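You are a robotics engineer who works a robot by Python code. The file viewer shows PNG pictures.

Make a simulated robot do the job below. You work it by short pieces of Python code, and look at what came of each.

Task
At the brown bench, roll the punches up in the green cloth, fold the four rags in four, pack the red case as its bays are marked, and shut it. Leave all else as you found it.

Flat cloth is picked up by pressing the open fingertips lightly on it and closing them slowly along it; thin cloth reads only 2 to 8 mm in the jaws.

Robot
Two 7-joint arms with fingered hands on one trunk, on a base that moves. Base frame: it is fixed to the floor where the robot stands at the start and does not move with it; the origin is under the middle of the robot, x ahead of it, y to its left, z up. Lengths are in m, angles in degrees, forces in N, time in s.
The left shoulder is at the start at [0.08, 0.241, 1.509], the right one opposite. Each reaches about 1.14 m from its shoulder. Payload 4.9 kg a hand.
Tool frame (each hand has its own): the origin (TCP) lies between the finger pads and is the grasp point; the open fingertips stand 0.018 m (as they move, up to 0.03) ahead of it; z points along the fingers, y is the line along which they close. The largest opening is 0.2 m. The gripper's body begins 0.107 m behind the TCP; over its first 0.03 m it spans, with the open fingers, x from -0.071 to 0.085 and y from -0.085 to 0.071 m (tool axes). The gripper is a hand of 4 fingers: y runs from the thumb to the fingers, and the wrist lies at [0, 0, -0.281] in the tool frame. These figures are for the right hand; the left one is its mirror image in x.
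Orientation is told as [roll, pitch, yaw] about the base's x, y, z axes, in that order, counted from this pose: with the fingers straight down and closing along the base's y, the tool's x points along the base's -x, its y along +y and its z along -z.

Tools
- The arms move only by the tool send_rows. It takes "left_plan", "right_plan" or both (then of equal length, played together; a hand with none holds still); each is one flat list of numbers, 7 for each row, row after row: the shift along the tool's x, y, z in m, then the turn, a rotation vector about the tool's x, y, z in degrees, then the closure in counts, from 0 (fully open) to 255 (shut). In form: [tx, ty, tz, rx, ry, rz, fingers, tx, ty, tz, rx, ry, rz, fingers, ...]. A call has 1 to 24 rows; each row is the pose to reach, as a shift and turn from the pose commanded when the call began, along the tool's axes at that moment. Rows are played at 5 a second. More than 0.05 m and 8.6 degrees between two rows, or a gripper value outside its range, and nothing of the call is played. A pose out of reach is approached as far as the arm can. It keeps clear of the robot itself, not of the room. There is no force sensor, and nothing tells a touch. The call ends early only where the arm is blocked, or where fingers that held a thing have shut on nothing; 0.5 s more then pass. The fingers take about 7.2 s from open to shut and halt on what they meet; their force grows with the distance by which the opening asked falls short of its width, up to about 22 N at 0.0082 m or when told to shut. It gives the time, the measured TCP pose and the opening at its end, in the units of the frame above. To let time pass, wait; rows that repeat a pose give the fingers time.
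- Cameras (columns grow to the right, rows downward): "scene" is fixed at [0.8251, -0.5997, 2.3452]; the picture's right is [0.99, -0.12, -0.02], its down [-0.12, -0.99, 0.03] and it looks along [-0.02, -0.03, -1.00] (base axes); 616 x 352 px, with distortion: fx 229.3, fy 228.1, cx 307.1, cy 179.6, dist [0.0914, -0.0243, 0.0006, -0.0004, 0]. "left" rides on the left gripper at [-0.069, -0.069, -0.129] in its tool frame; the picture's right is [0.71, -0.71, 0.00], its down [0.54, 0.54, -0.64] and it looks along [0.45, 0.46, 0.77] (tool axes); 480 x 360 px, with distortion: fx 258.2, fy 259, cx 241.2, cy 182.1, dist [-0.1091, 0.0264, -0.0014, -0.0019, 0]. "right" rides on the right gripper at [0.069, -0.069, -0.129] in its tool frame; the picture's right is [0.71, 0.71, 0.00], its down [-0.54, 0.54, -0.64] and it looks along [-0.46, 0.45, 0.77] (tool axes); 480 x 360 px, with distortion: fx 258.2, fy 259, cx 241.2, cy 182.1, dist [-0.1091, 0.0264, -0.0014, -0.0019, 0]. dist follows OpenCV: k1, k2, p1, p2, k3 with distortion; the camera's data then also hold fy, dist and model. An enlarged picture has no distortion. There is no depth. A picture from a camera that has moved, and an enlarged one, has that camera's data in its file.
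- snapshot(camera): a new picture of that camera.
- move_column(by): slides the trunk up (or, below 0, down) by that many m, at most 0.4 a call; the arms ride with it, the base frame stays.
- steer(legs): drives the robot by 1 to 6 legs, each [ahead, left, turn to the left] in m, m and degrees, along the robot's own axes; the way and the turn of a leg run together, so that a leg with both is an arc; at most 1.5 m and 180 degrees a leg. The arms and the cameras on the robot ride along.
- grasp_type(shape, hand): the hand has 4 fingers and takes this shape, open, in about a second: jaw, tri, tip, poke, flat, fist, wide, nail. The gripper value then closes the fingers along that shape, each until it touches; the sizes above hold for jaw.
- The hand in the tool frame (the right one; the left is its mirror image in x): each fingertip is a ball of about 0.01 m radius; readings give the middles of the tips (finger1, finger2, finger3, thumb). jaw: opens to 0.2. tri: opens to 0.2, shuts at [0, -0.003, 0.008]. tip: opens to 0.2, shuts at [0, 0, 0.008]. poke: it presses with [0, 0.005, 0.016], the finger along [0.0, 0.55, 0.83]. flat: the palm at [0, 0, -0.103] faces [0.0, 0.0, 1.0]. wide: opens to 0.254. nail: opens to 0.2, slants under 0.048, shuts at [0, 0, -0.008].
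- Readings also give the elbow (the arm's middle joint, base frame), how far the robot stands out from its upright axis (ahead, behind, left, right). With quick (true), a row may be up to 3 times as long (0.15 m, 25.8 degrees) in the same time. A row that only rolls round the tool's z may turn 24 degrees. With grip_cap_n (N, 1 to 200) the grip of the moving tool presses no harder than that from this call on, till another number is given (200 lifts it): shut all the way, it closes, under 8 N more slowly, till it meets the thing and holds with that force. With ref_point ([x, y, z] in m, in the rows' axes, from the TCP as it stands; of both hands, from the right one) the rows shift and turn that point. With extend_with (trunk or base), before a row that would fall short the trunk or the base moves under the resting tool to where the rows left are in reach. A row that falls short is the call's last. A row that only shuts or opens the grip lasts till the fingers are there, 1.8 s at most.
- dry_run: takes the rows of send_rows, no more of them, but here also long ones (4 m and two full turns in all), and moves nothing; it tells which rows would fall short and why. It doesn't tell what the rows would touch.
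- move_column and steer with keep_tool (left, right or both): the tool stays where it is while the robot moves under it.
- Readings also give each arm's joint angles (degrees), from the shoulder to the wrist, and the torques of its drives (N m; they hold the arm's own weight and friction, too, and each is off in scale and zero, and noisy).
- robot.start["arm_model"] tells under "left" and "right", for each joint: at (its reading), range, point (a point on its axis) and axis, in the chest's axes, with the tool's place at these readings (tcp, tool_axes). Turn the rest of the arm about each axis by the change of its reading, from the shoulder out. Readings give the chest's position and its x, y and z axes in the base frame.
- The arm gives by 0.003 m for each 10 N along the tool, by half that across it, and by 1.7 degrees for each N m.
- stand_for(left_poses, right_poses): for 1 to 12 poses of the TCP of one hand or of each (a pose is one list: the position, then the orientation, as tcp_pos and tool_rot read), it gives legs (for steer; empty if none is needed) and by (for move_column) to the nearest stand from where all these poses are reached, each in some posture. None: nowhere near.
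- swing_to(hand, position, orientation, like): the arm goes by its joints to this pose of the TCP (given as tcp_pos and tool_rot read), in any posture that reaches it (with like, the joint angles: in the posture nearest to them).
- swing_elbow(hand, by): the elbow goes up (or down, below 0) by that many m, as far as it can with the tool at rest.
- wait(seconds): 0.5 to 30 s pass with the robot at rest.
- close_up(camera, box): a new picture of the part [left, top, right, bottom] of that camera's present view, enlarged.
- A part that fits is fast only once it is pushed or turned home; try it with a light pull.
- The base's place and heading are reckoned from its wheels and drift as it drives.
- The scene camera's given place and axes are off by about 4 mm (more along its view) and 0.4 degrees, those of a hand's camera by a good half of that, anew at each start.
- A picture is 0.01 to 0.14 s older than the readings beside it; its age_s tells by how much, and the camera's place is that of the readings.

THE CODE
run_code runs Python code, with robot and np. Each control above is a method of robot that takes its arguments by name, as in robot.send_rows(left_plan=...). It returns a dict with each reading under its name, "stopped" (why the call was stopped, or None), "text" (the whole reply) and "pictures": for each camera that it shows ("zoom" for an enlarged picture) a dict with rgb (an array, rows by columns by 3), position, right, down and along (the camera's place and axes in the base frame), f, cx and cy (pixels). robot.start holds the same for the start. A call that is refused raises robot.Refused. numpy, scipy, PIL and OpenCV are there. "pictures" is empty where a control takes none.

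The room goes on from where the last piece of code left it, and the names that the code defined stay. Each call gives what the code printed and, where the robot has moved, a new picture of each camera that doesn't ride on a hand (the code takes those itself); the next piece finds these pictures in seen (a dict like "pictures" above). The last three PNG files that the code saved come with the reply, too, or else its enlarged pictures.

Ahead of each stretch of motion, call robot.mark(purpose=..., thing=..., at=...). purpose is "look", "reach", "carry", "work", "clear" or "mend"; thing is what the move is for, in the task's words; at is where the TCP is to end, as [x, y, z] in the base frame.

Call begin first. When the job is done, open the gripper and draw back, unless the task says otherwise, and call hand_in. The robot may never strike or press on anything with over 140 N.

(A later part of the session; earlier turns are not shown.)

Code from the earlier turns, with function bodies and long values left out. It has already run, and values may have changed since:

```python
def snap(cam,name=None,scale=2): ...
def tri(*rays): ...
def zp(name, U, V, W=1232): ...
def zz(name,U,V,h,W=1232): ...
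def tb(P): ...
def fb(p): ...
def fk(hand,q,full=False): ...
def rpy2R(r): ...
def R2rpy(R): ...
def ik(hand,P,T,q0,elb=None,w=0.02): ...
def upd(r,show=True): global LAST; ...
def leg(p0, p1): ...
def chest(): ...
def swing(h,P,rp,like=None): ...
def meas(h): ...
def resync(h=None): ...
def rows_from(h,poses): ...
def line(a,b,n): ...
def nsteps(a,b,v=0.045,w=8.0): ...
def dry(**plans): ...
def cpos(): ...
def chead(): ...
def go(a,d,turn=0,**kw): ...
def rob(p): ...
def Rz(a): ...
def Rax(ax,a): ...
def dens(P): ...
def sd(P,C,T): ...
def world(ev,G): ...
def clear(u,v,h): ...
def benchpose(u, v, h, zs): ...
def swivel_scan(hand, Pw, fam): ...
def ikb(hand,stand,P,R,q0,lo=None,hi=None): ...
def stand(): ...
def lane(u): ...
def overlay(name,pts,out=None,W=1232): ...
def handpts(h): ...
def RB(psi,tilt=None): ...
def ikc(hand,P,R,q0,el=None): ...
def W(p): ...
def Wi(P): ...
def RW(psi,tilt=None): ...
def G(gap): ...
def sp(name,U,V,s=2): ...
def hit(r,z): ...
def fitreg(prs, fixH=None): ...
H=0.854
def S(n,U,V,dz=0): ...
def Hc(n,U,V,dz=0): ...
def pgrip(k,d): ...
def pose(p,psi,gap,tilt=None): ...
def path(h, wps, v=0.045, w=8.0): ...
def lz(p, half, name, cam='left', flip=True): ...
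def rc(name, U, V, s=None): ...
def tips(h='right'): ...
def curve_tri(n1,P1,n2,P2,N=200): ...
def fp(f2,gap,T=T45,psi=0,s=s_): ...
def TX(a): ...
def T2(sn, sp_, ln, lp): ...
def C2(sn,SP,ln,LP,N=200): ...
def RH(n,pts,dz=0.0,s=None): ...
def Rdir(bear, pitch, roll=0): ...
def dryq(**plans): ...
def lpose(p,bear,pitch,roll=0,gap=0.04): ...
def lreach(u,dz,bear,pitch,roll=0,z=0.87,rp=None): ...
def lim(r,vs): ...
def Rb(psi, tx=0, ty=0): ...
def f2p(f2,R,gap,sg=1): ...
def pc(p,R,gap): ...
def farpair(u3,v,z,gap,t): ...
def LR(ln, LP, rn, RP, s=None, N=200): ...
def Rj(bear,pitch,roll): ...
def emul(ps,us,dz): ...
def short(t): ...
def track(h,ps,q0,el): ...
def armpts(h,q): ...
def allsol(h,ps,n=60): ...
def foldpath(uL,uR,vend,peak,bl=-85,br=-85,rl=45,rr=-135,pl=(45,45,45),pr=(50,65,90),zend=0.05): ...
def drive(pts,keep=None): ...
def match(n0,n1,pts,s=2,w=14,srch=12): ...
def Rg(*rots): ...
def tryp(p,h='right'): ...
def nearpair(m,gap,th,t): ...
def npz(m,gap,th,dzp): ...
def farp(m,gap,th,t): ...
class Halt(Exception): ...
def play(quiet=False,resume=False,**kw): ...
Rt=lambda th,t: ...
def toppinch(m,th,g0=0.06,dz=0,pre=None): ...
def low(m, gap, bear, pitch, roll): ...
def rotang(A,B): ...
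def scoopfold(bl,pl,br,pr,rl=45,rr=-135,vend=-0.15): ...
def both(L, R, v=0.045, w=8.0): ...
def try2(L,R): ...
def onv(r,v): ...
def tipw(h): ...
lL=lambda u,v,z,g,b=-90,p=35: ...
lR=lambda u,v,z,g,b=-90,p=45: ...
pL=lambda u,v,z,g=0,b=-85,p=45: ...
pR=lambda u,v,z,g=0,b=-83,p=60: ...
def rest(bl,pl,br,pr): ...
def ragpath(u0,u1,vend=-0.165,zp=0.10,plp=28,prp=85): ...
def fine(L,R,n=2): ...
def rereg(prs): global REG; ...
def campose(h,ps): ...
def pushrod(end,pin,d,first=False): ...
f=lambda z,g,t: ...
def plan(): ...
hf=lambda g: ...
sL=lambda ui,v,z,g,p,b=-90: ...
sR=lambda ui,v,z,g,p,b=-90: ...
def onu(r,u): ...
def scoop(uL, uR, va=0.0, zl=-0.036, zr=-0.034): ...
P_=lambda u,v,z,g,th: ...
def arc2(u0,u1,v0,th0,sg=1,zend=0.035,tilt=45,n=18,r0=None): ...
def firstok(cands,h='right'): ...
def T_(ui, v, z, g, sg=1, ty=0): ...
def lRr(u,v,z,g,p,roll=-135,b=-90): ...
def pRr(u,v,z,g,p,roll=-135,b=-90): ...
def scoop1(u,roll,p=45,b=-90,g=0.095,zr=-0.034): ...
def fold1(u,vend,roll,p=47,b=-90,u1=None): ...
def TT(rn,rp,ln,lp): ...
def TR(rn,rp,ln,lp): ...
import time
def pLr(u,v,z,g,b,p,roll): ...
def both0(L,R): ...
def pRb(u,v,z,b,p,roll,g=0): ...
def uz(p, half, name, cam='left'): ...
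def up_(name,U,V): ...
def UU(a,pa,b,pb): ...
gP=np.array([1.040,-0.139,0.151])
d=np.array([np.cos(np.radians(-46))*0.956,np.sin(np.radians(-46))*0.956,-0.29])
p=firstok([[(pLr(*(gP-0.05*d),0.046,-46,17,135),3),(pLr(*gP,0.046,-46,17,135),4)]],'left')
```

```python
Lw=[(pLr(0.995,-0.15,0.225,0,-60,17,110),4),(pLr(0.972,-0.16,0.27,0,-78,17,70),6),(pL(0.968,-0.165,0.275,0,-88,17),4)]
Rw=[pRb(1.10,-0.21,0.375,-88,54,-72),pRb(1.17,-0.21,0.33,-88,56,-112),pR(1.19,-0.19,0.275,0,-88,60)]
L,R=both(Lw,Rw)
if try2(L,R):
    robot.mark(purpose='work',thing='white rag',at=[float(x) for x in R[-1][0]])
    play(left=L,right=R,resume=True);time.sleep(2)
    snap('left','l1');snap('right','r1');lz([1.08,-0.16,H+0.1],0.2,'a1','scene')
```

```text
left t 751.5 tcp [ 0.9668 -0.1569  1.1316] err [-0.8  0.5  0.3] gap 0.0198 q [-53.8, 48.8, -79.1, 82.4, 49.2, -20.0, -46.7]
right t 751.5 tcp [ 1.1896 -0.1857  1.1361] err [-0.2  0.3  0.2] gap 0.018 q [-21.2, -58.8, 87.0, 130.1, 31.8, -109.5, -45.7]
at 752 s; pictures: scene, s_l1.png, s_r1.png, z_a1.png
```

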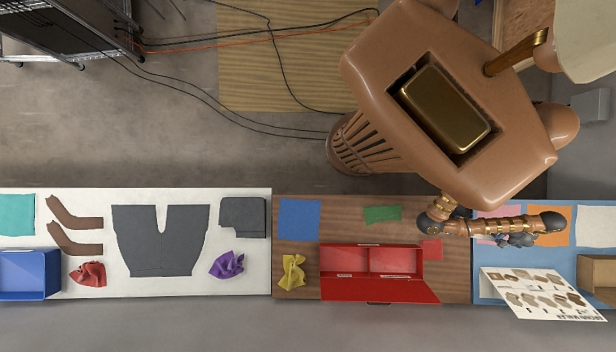

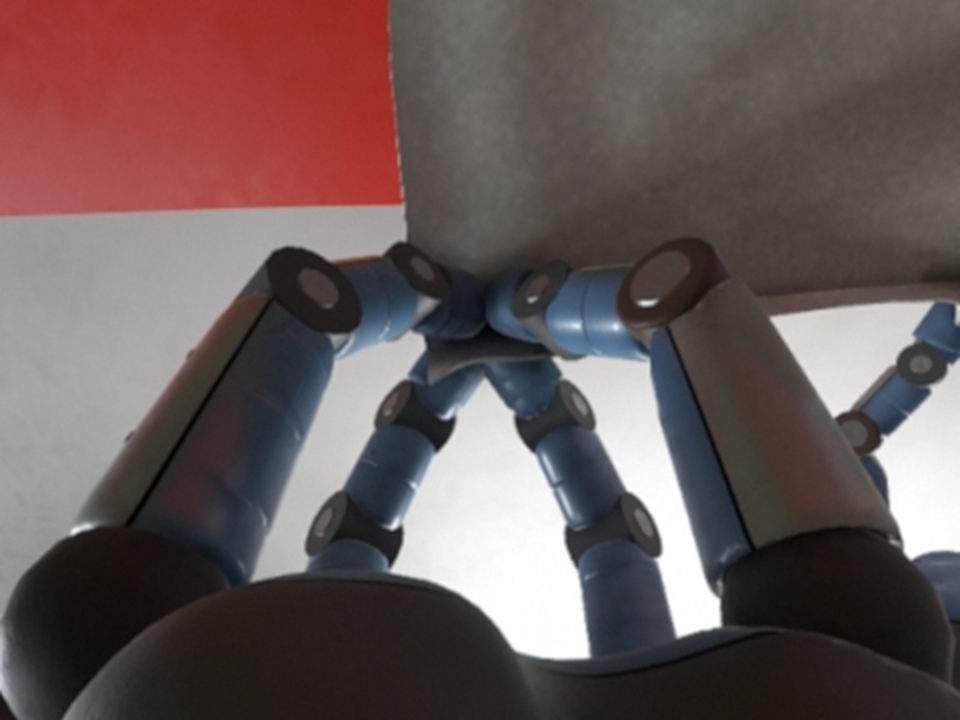

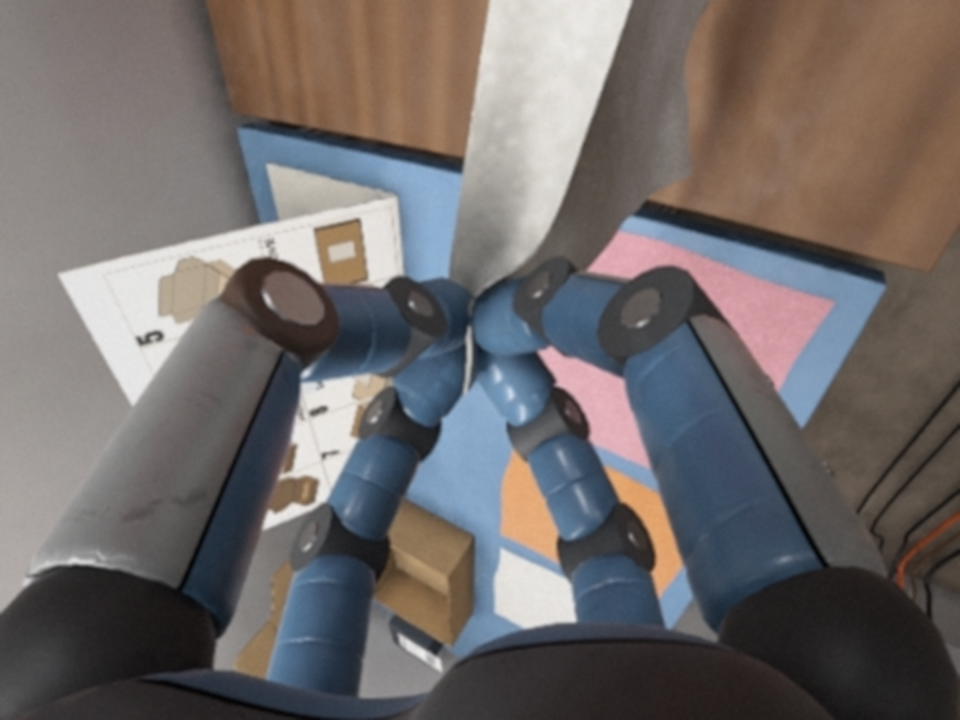

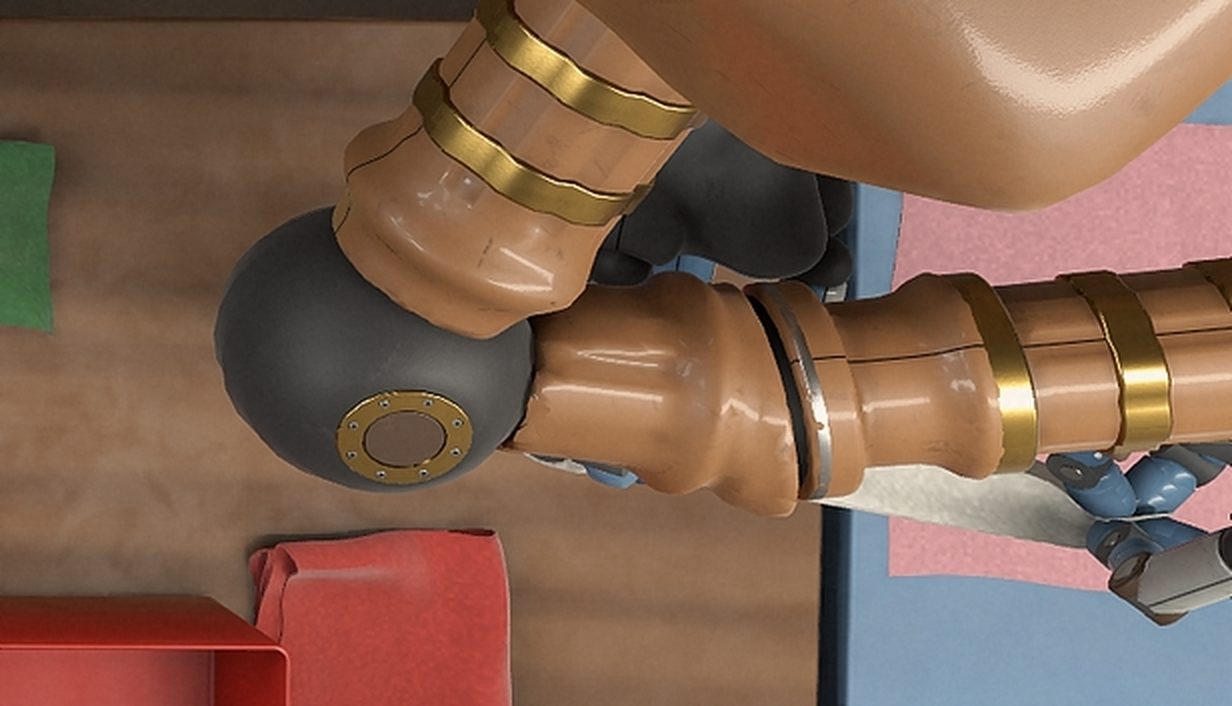

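```python
Lw=[(pL(0.968,-0.135,0.245,0,-88,19),2),(pL(0.968,-0.085,0.2,0,-88,22),3),(pL(0.968,-0.02,0.13,0,-88,26),4),(pL(0.968,0.04,0.06,0,-88,30),4),(pL(0.968,0.07,0.028,0,-88,33),3)]
Rw=[pR(1.193,-0.15,0.245,0,-88,62),pR(1.195,-0.09,0.2,0,-88,66),pR(1.196,-0.02,0.13,0,-88,66),pR(1.196,0.04,0.06,0,-88,61),pR(1.196,0.07,0.028,0,-88,58)]
L,R=both(Lw,Rw)
if try2(L,R):
    play(left=L,right=R,resume=True)
    snap('left','l1');snap('right','r1');lz([1.08,-0.1,H],0.2,'a1','scene')
```

```text
left t 755.5 tcp [0.9677 0.0778 0.8863] err [ 0.   1.1 -0.1] gap 0.0198 q [-24.1, 46.1, -111.2, 87.1, 57.2, -15.9, -59.7]
right t 755.5 tcp [1.1967 0.0752 0.8885] err [ 0.9  0.8 -0.3] gap 0.018 q [-24.1, -41.1, 43.2, 124.3, -2.0, -107.1, -18.8]
at 756 s; pictures: scene, s_l1.png, s_r1.png, z_a1.png
```

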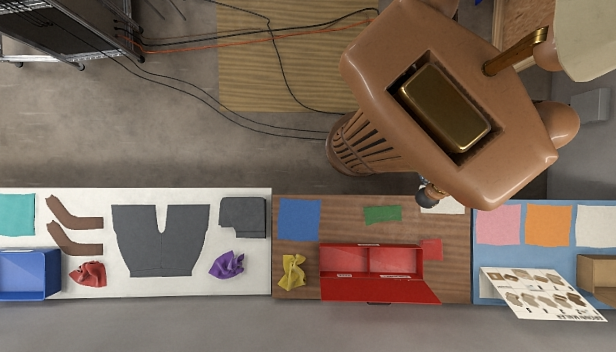

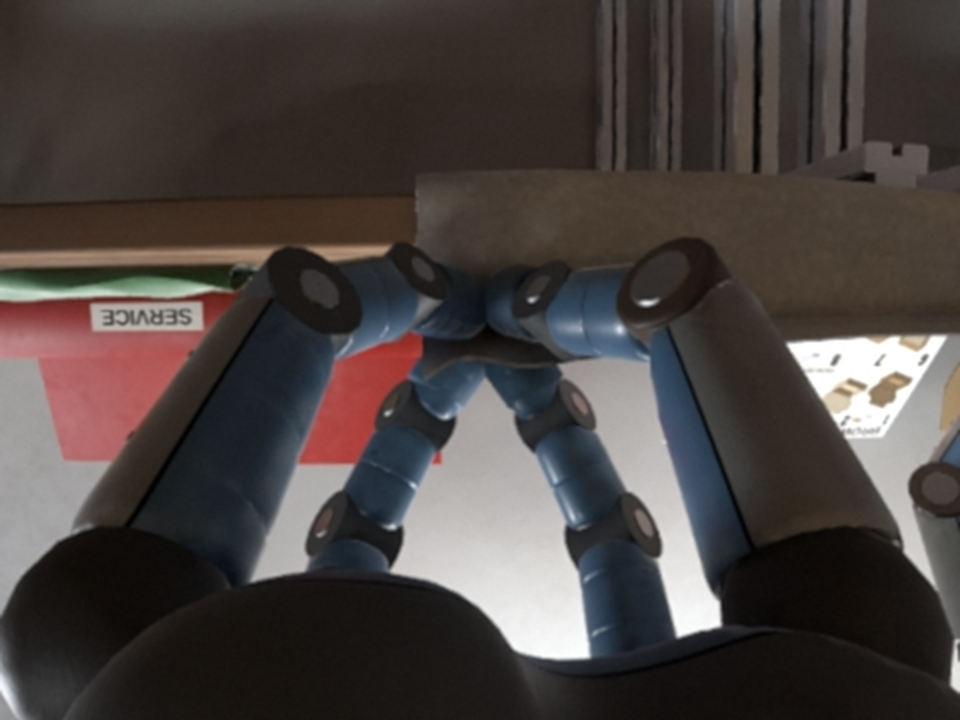

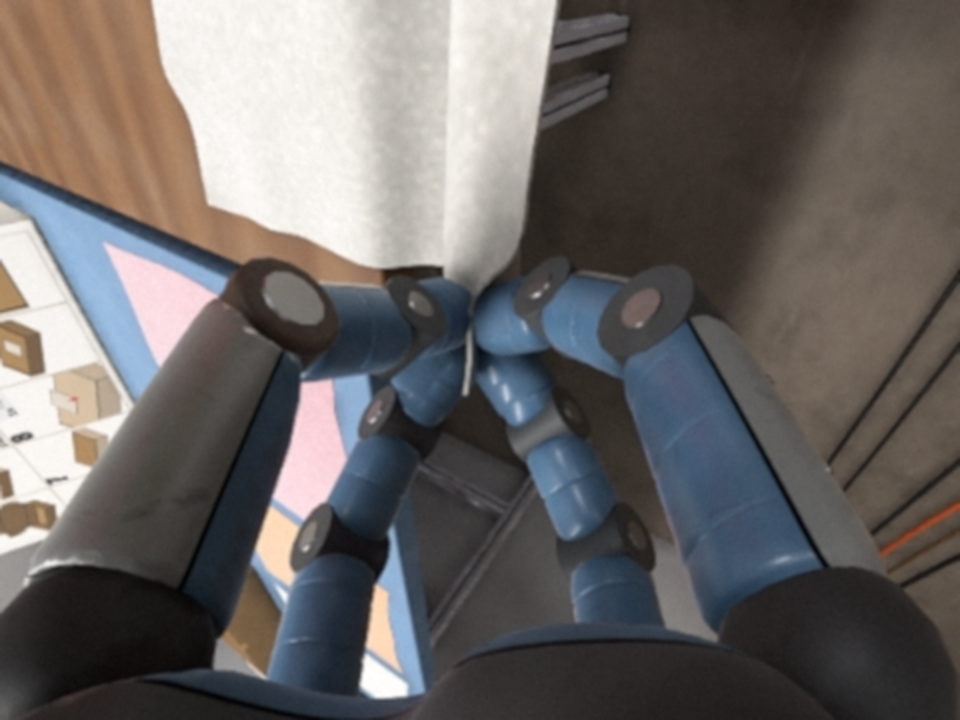

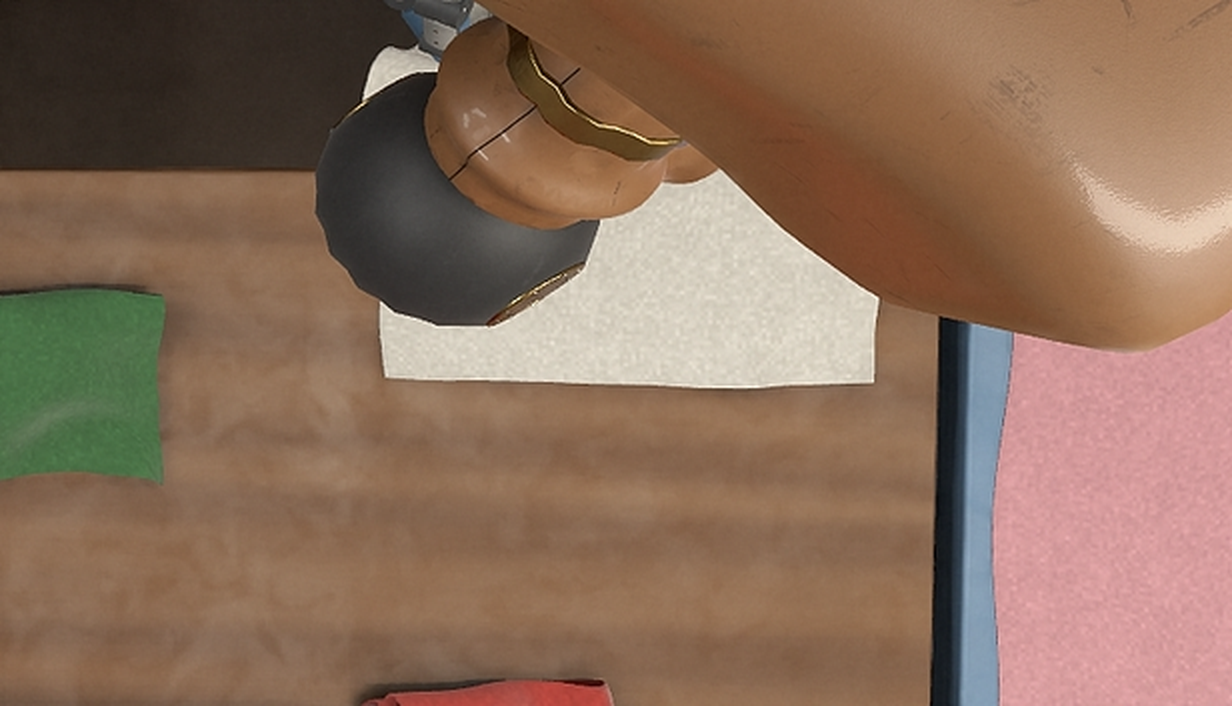

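```python
for p in [(385,377),(873,382),(630,387)]:print(p,S('a1',*p).round(4))
uL,uR=0.968,1.194
Lw=[(pL(uL,0.072,0.075,0,-88,30),2),(pL(uL,0.045,0.108,0,-88,28),2),(pL(uL,0.0,0.118,0,-88,28),2),(pL(uL,-0.04,0.095,0,-88,33),3),(pL(uL,-0.064,0.06,0,-88,41),3)]
Rw=[pR(uR,0.072,0.075,0,-88,64),pR(uR,0.045,0.108,0,-87,72),pR(uR,0.0,0.118,0,-87,80),pR(uR,-0.04,0.095,0,-87,88),pR(uR,-0.064,0.055,0,-87,94)]
L,R=both(Lw,Rw)
if try2(L,R):
    play(left=L,right=R,resume=True)
    snap('left','l1');snap('right','r1');lz([1.08,-0.1,H],0.2,'a1','scene')
```

```text
(385, 377) [ 0.948  -0.1121  0.854 ]
(873, 382) [ 1.2074 -0.1137  0.854 ]
(630, 387) [ 1.0785 -0.117   0.854 ]
left t 758.6 tcp [ 0.967  -0.0584  0.9195] err [-0.9 -0.3  0.3] gap 0.0198 q [-49.0, 47.6, -91.6, 76.2, 51.3, -30.3, -48.4]
right t 758.6 tcp [ 1.1944 -0.0649  0.9168] err [ 0.3 -0.4 -0.2] gap 0.0177 q [-16.3, -47.1, 75.0, 111.8, 48.9, -94.6, -52.1]
at 759 s; pictures: scene, s_l1.png, s_r1.png, z_a1.png
```

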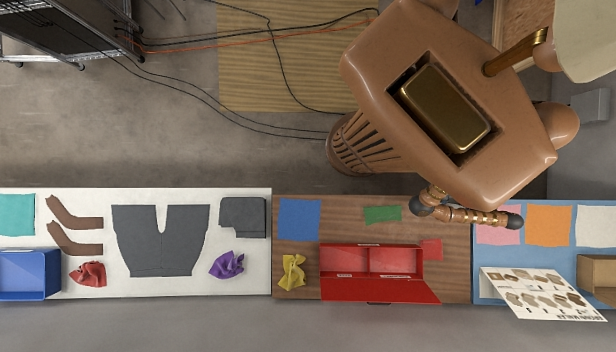

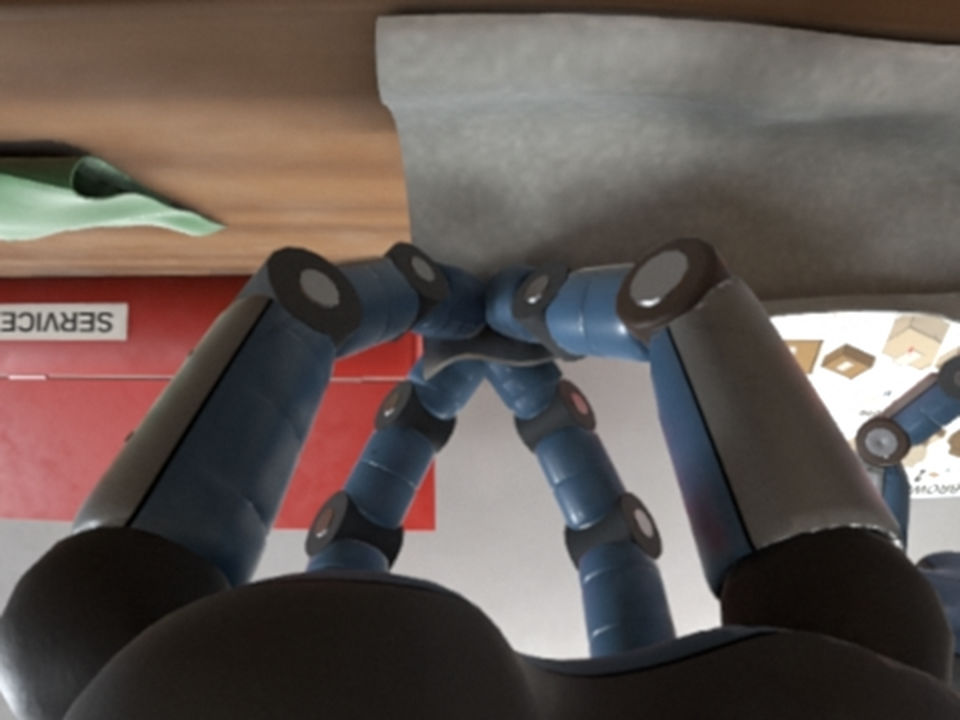

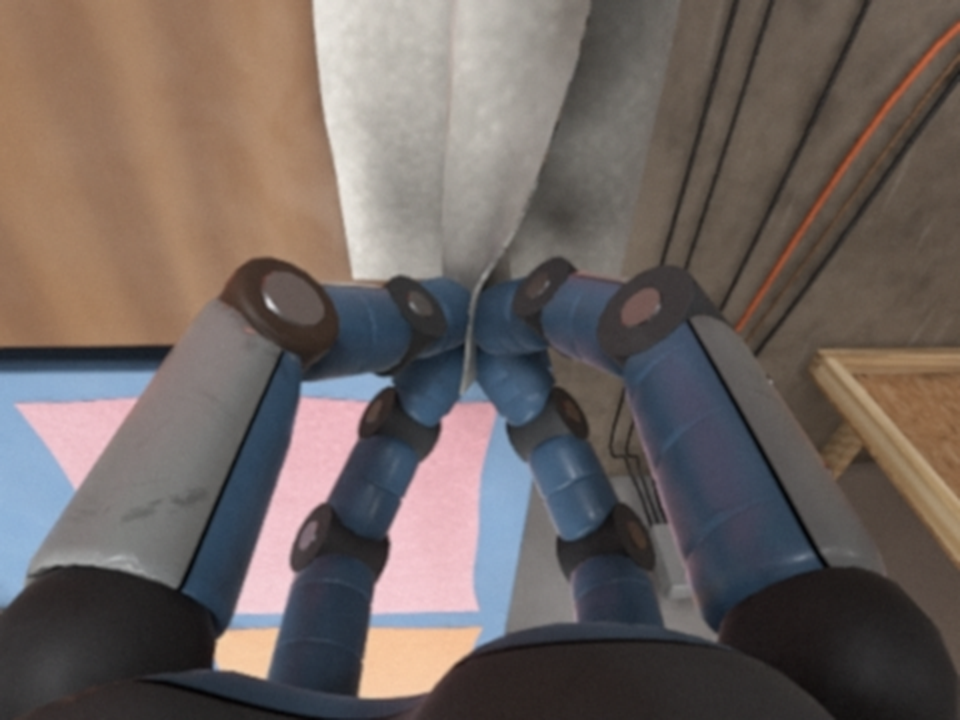

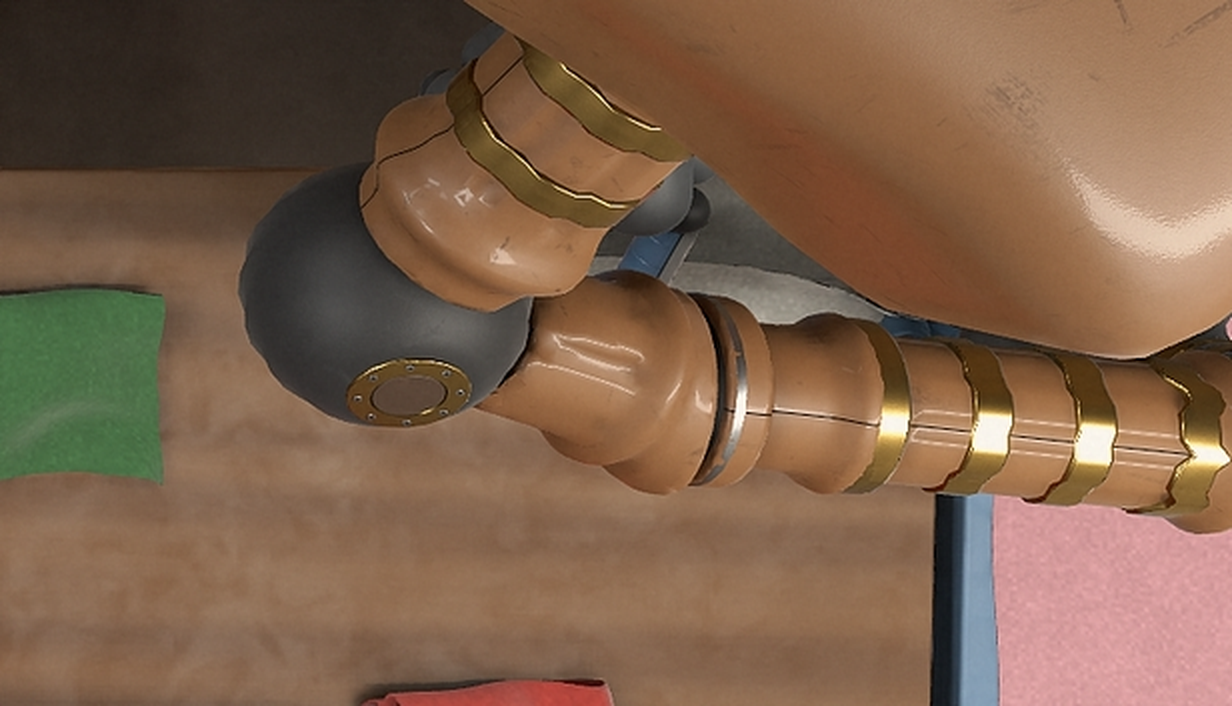

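```python
RH('r1',[(680,0,0.006),(625,265,0.006),(313,0),(352,275)],s=2)
L,R=both([(pL(uL,-0.081,0.036,0,-88,52),3)],[pR(uR,-0.083,0.022,0,-87,103)])
if try2(L,R):
    play(left=L,right=R,resume=True)
    snap('left','l1');snap('right','r1')
```

```text
(680, 0, 0.006) [ 1.1016 -0.0022]
(625, 265, 0.006) [ 1.1965 -0.0002]
(313, 0) [ 1.1078 -0.1165]
(352, 275) [ 1.2061 -0.1138]
left t 760.0 tcp [ 0.9673 -0.0762  0.897 ] err [-0.5 -0.   0.7] gap 0.0198 q [-58.7, 52.3, -89.6, 68.2, 54.6, -39.0, -45.9]
right t 760.0 tcp [ 1.1945 -0.0849  0.884 ] err [ 0.4 -0.1  0.2] gap 0.0177 q [-19.1, -46.3, 79.3, 100.1, 57.5, -92.4, -60.6]
at 760 s; pictures: scene, s_l1.png, s_r1.png
```

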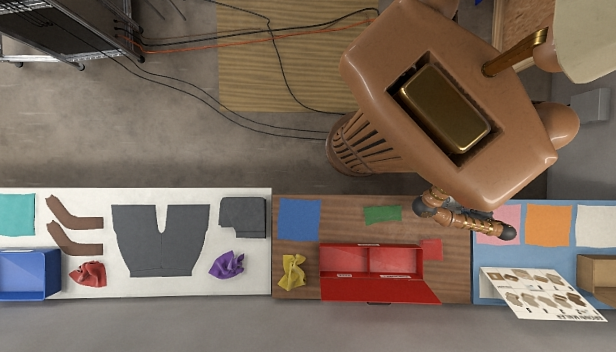

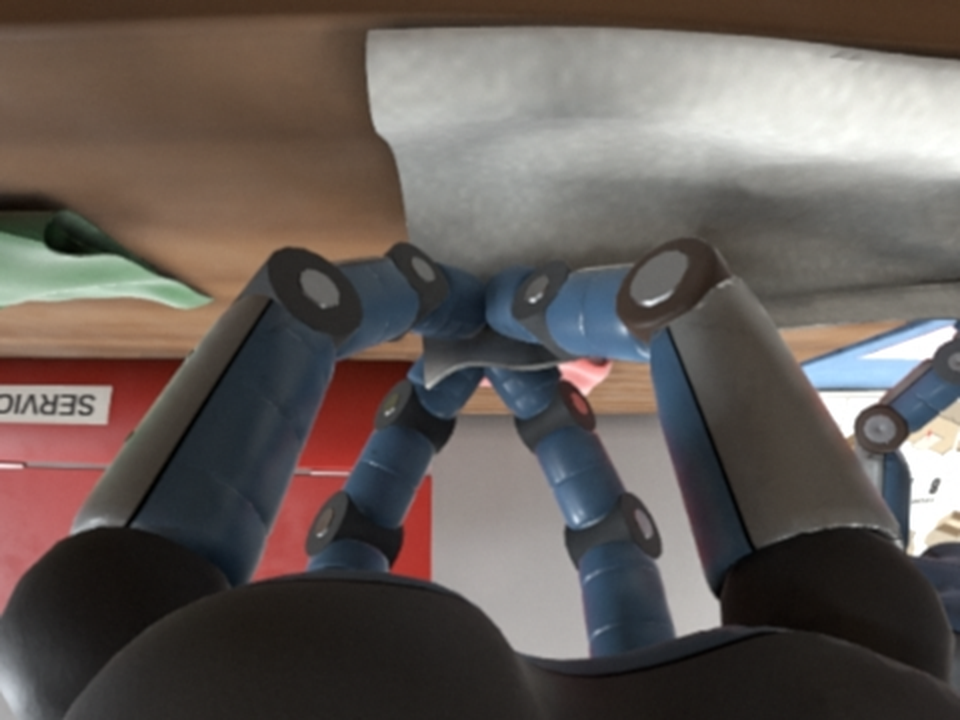

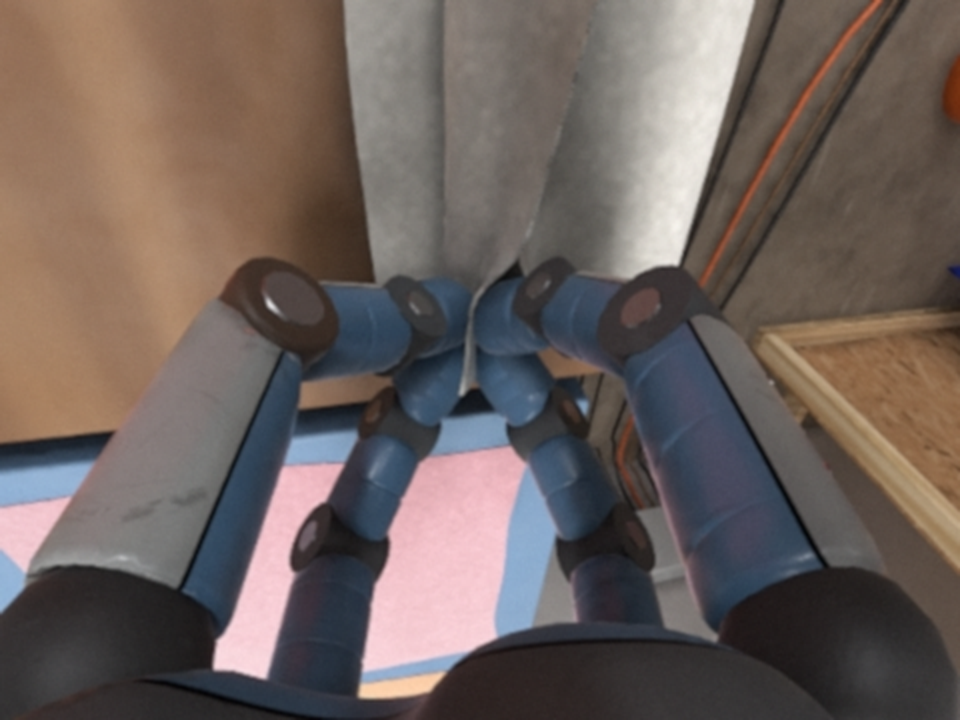

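```python
print(tipw('left'),tipw('right'))
Lw=[(lL(uL+0.002,-0.075,0.032,0.04,-88,52),8),(lL(uL+0.004,-0.092,0.036,0.046,-88,52),3),(lL(uL+0.004,-0.106,0.05,0.05,-88,50),2),(lL(uL,-0.1,0.09,0.055,-88,42),2),pL(0.95,0.05,0.15,0.08,-85,42),pL(0.91,0.26,0.19,0.1,-78,55)]
Rw=[lR(uR-0.004,-0.075,0.023,0.04,-87,103),lR(uR-0.008,-0.092,0.028,0.046,-87,103),lR(uR-0.008,-0.106,0.045,0.05,-87,101),lR(uR-0.008,-0.104,0.085,0.055,-87,96),pR(1.17,-0.12,0.12,0.075,-87,92),pR(1.13,-0.09,0.13,0.09,-88,90)]
L,R=both(Lw,Rw)
if try2(L,R):
    robot.mark(purpose='clear',thing='white rag',at=[float(x) for x in R[-1][0]])
    play(left=L,right=R,resume=True)
    lz([1.07,-0.06,H],0.18,'l2','left');snap('right','r1');lz([1.08,-0.1,H],0.22,'a1','scene')
```

```text
[[ 0.9607 -0.0718  0.0346]
 [ 0.9615 -0.0856  0.045 ]
 [ 0.9757 -0.0843  0.0451]
 [ 0.9773 -0.0721  0.0324]] [[ 1.1859 -0.0765  0.0276]
 [ 1.1997 -0.0769  0.0277]
 [ 1.2007 -0.0928  0.0237]
 [ 1.1859 -0.093   0.0226]]
left t 766.3 tcp [0.9085 0.2657 1.0509] err [-0.4  1.3  0.3] gap 0.0993 q [-1.2, 53.7, -111.4, 132.3, 39.9, -66.7, -28.3]
right t 766.3 tcp [ 1.1305 -0.0895  0.9925] err [0.5 0.5 0.5] gap 0.0885 q [-7.9, -52.7, 76.4, 122.5, 51.6, -99.4, -52.0]
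at 766 s; pictures: scene, z_l2.png, s_r1.png, z_a1.png
```

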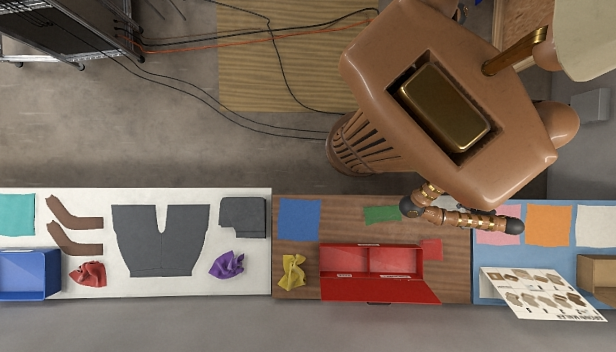

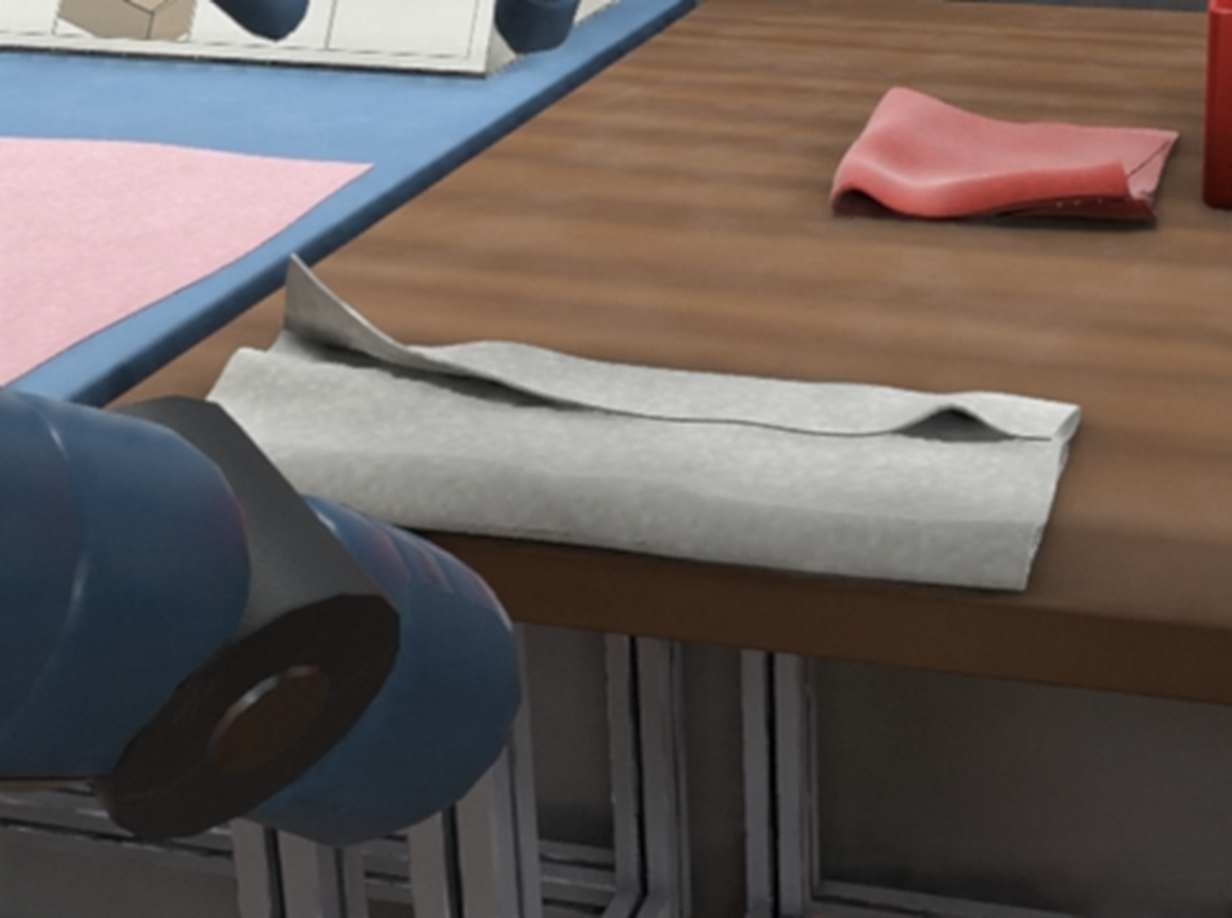

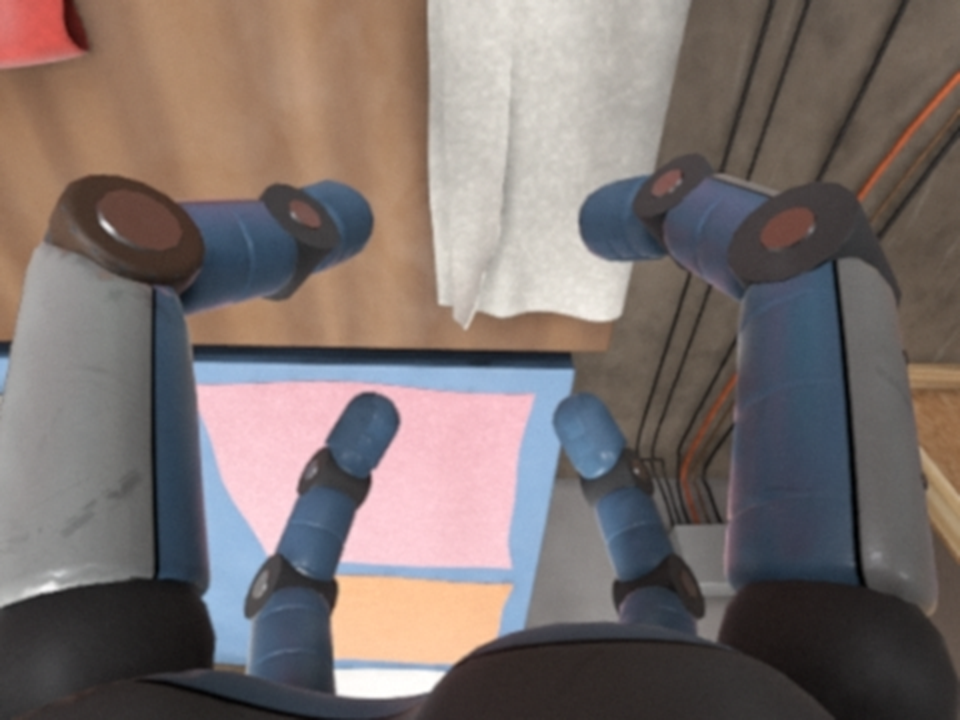

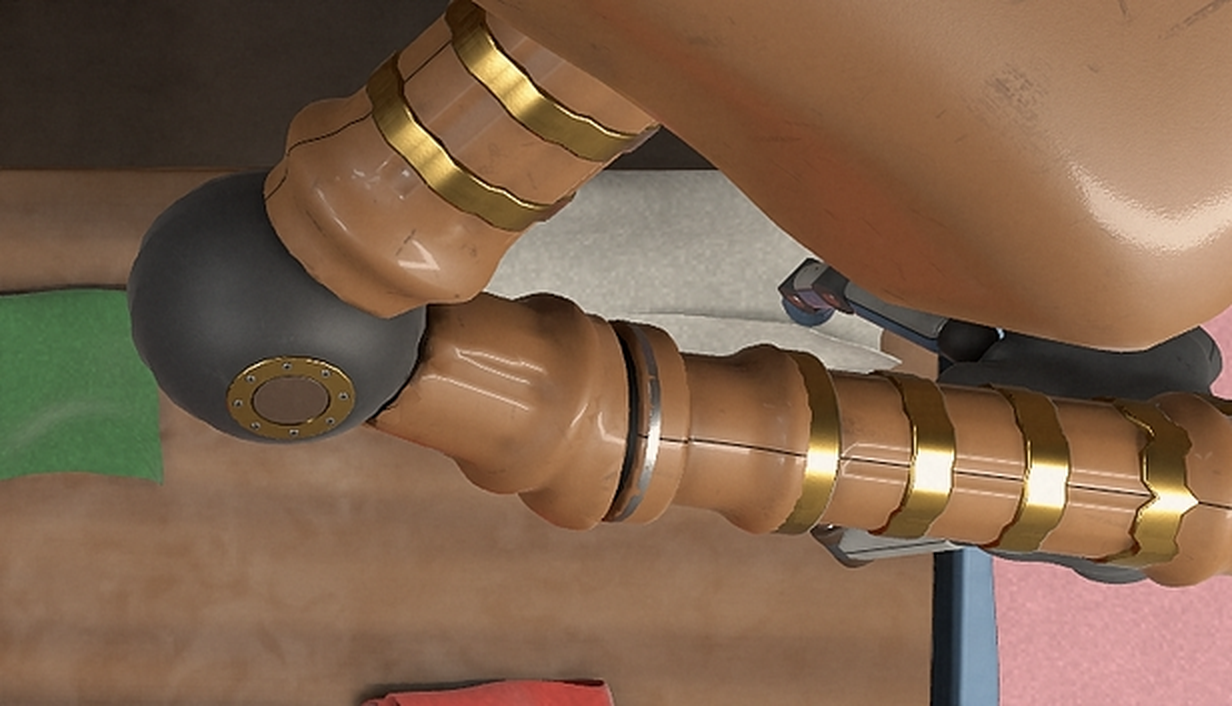

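```python
lz([1.09,-0.08,H],0.12,'r2','right',flip=False);lz([1.09,-0.09,H],0.12,'l3','left')
```

```text
at 766 s; pictures: z_r2.png, z_l3.png
```

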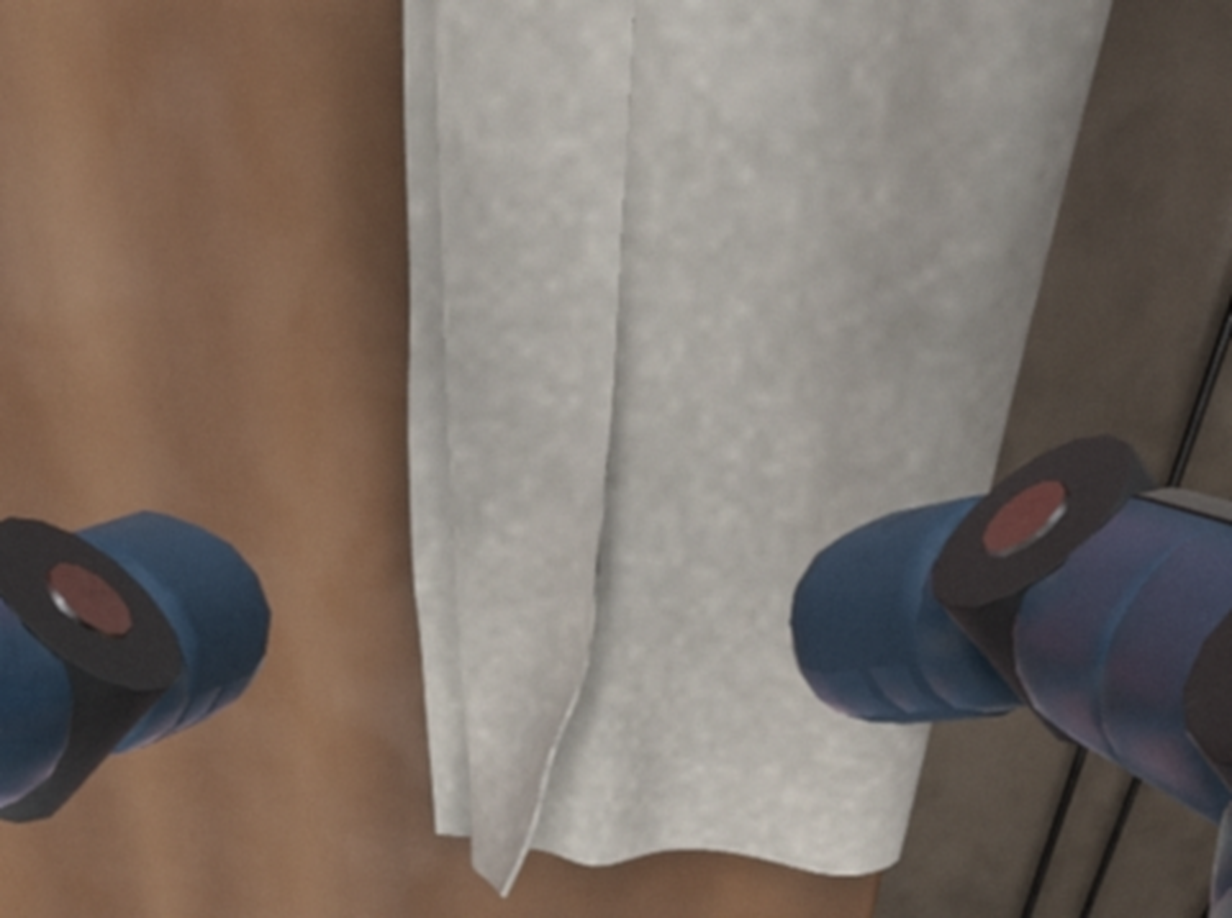

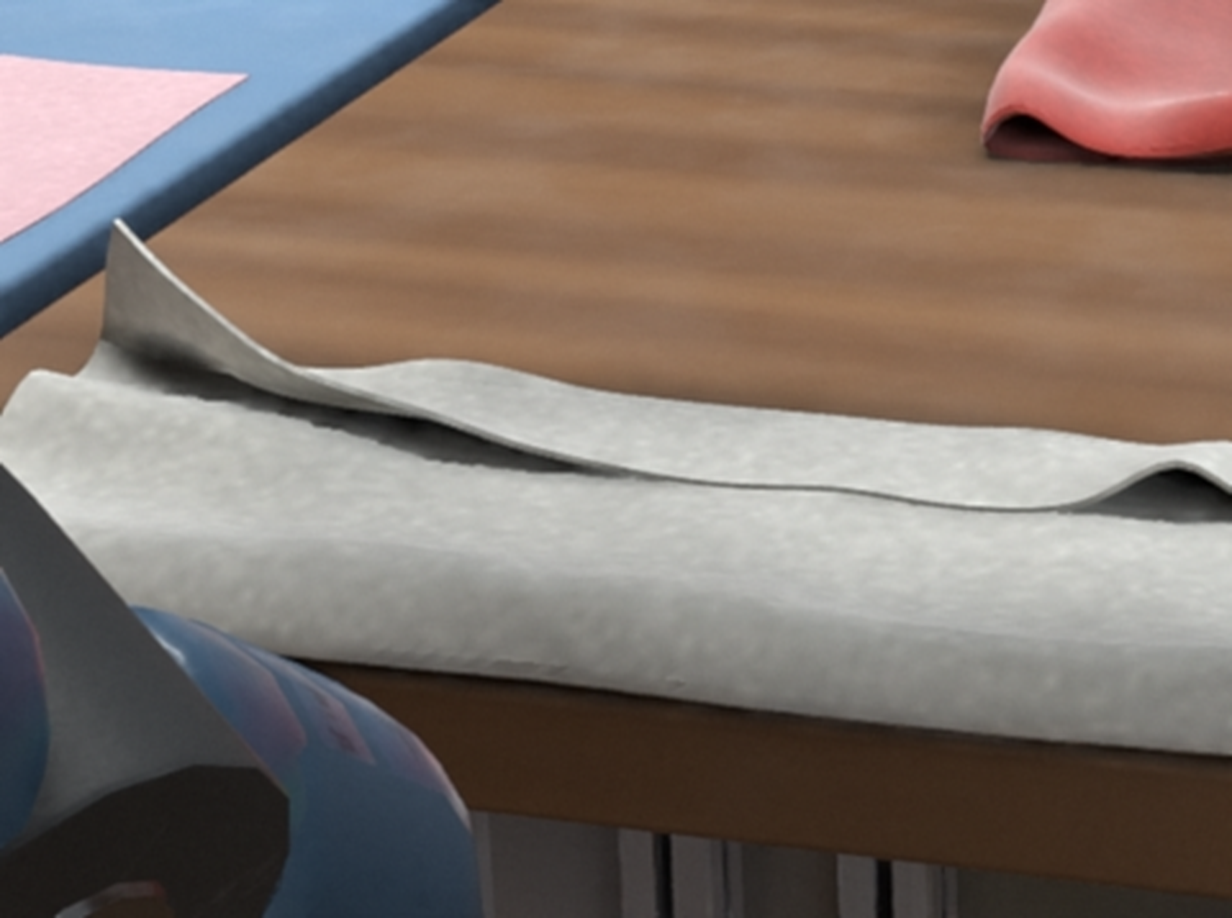

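```python
print('lip edge');LR('l3',[(118,222),(200,298),(300,370),(420,412),(540,455),(700,483),(850,490),(1000,510),(1090,503),(1180,462)],'r2',[(503,893),(560,740),(595,620),(608,440),(622,240),(633,20)])
print('hem fold');LR('l3',[(300,367),(450,359),(600,388),(800,412),(1040,429),(1200,443)],'r2',[(462,640),(452,450),(443,240),(437,20)])
RH('r2',[(437,833),(412,450),(404,20),(900,860,0.004),(1000,460,0.004),(1108,10,0.004)])
for p in [(1025,588),(1080,408),(1050,438),(950,408)]:print(p,Wi(hit(zp('l2',*p),H+0.006)).round(4))
```

```text
lip edge
(503, 893) [ 1.1977 -0.0963  0.0359] 0.0005 [118. 222.]
(560, 740) [ 1.1682 -0.0848  0.0223] 0.0002 [226. 317.]
(595, 620) [ 1.1445 -0.0785  0.0139] 0.0002 [327. 380.]
(608, 440) [ 1.1116 -0.0775  0.0057] 0.0001 [484. 435.]
(622, 240) [ 1.078  -0.077   0.0011] 0.0001 [652. 475.]
(633, 20) [ 1.0462 -0.0774  0.0013] 0.0 [812. 488.]
hem fold
(462, 640) [ 1.1542 -0.1063  0.0046] 0.0001 [350. 364.]
(452, 450) [ 1.1145 -0.1079  0.0051] 0.0 [535. 375.]
(443, 240) [ 1.0788 -0.1091  0.0023] 0.0001 [706. 401.]
(437, 20) [ 1.047  -0.1096  0.0017] 0.0002 [860. 416.]
(437, 833) [ 1.2069 -0.1131]
(412, 450) [ 1.1164 -0.1161]
(404, 20) [ 1.0475 -0.1151]
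(900, 860, 0.004) [ 1.2085 -0.0001]
(1000, 460, 0.004) [ 1.1133 -0.0001]
(1108, 10, 0.004) [ 1.0423 -0.0008]
(1025, 588) [0.9403 0.007  0.86  ]
(1080, 408) [ 0.9411 -0.0988  0.86  ]
(1050, 438) [ 0.9468 -0.0768  0.86  ]
(950, 408) [ 0.9793 -0.0906  0.86  ]
at 766 s; pictures: none, as the robot has not moved
```

```python
def nP(u,vn,z,g,th=0):
    # vertical jaw; vn: v of the near pair
    return P_(u,vn-hf(g),z,g,th)
wp=[(nP(1.03,-0.05,0.06,0.05),8),(nP(1.002,-0.045,0.025,0.04),4),(nP(1.002,-0.045,0.012,0.04),2),(nP(1.002,-0.045,0.0072,0.04),2)]
wp2=[(nP(1.002,-0.045,0.0068,0.122),16),(nP(1.002,-0.045,0.035,0.122),3)]
if tryp(path('right',wp+wp2)):
    robot.mark(purpose='mend',thing='white rag',at=[float(x) for x in wp[-1][0][0]])
    play(right=path('right',wp+wp2),resume=True)
    lz([1.07,-0.08,H],0.18,'l2','left');snap('right','r1')
```

```text
right t 774.4 tcp [ 1.0015 -0.0948  0.8971] err [-0.5  0.2  0.1] gap 0.123 q [15.3, -51.4, 61.8, 119.5, 43.5, -89.0, -67.4]
at 774 s; pictures: scene, z_l2.png, s_r1.png
```

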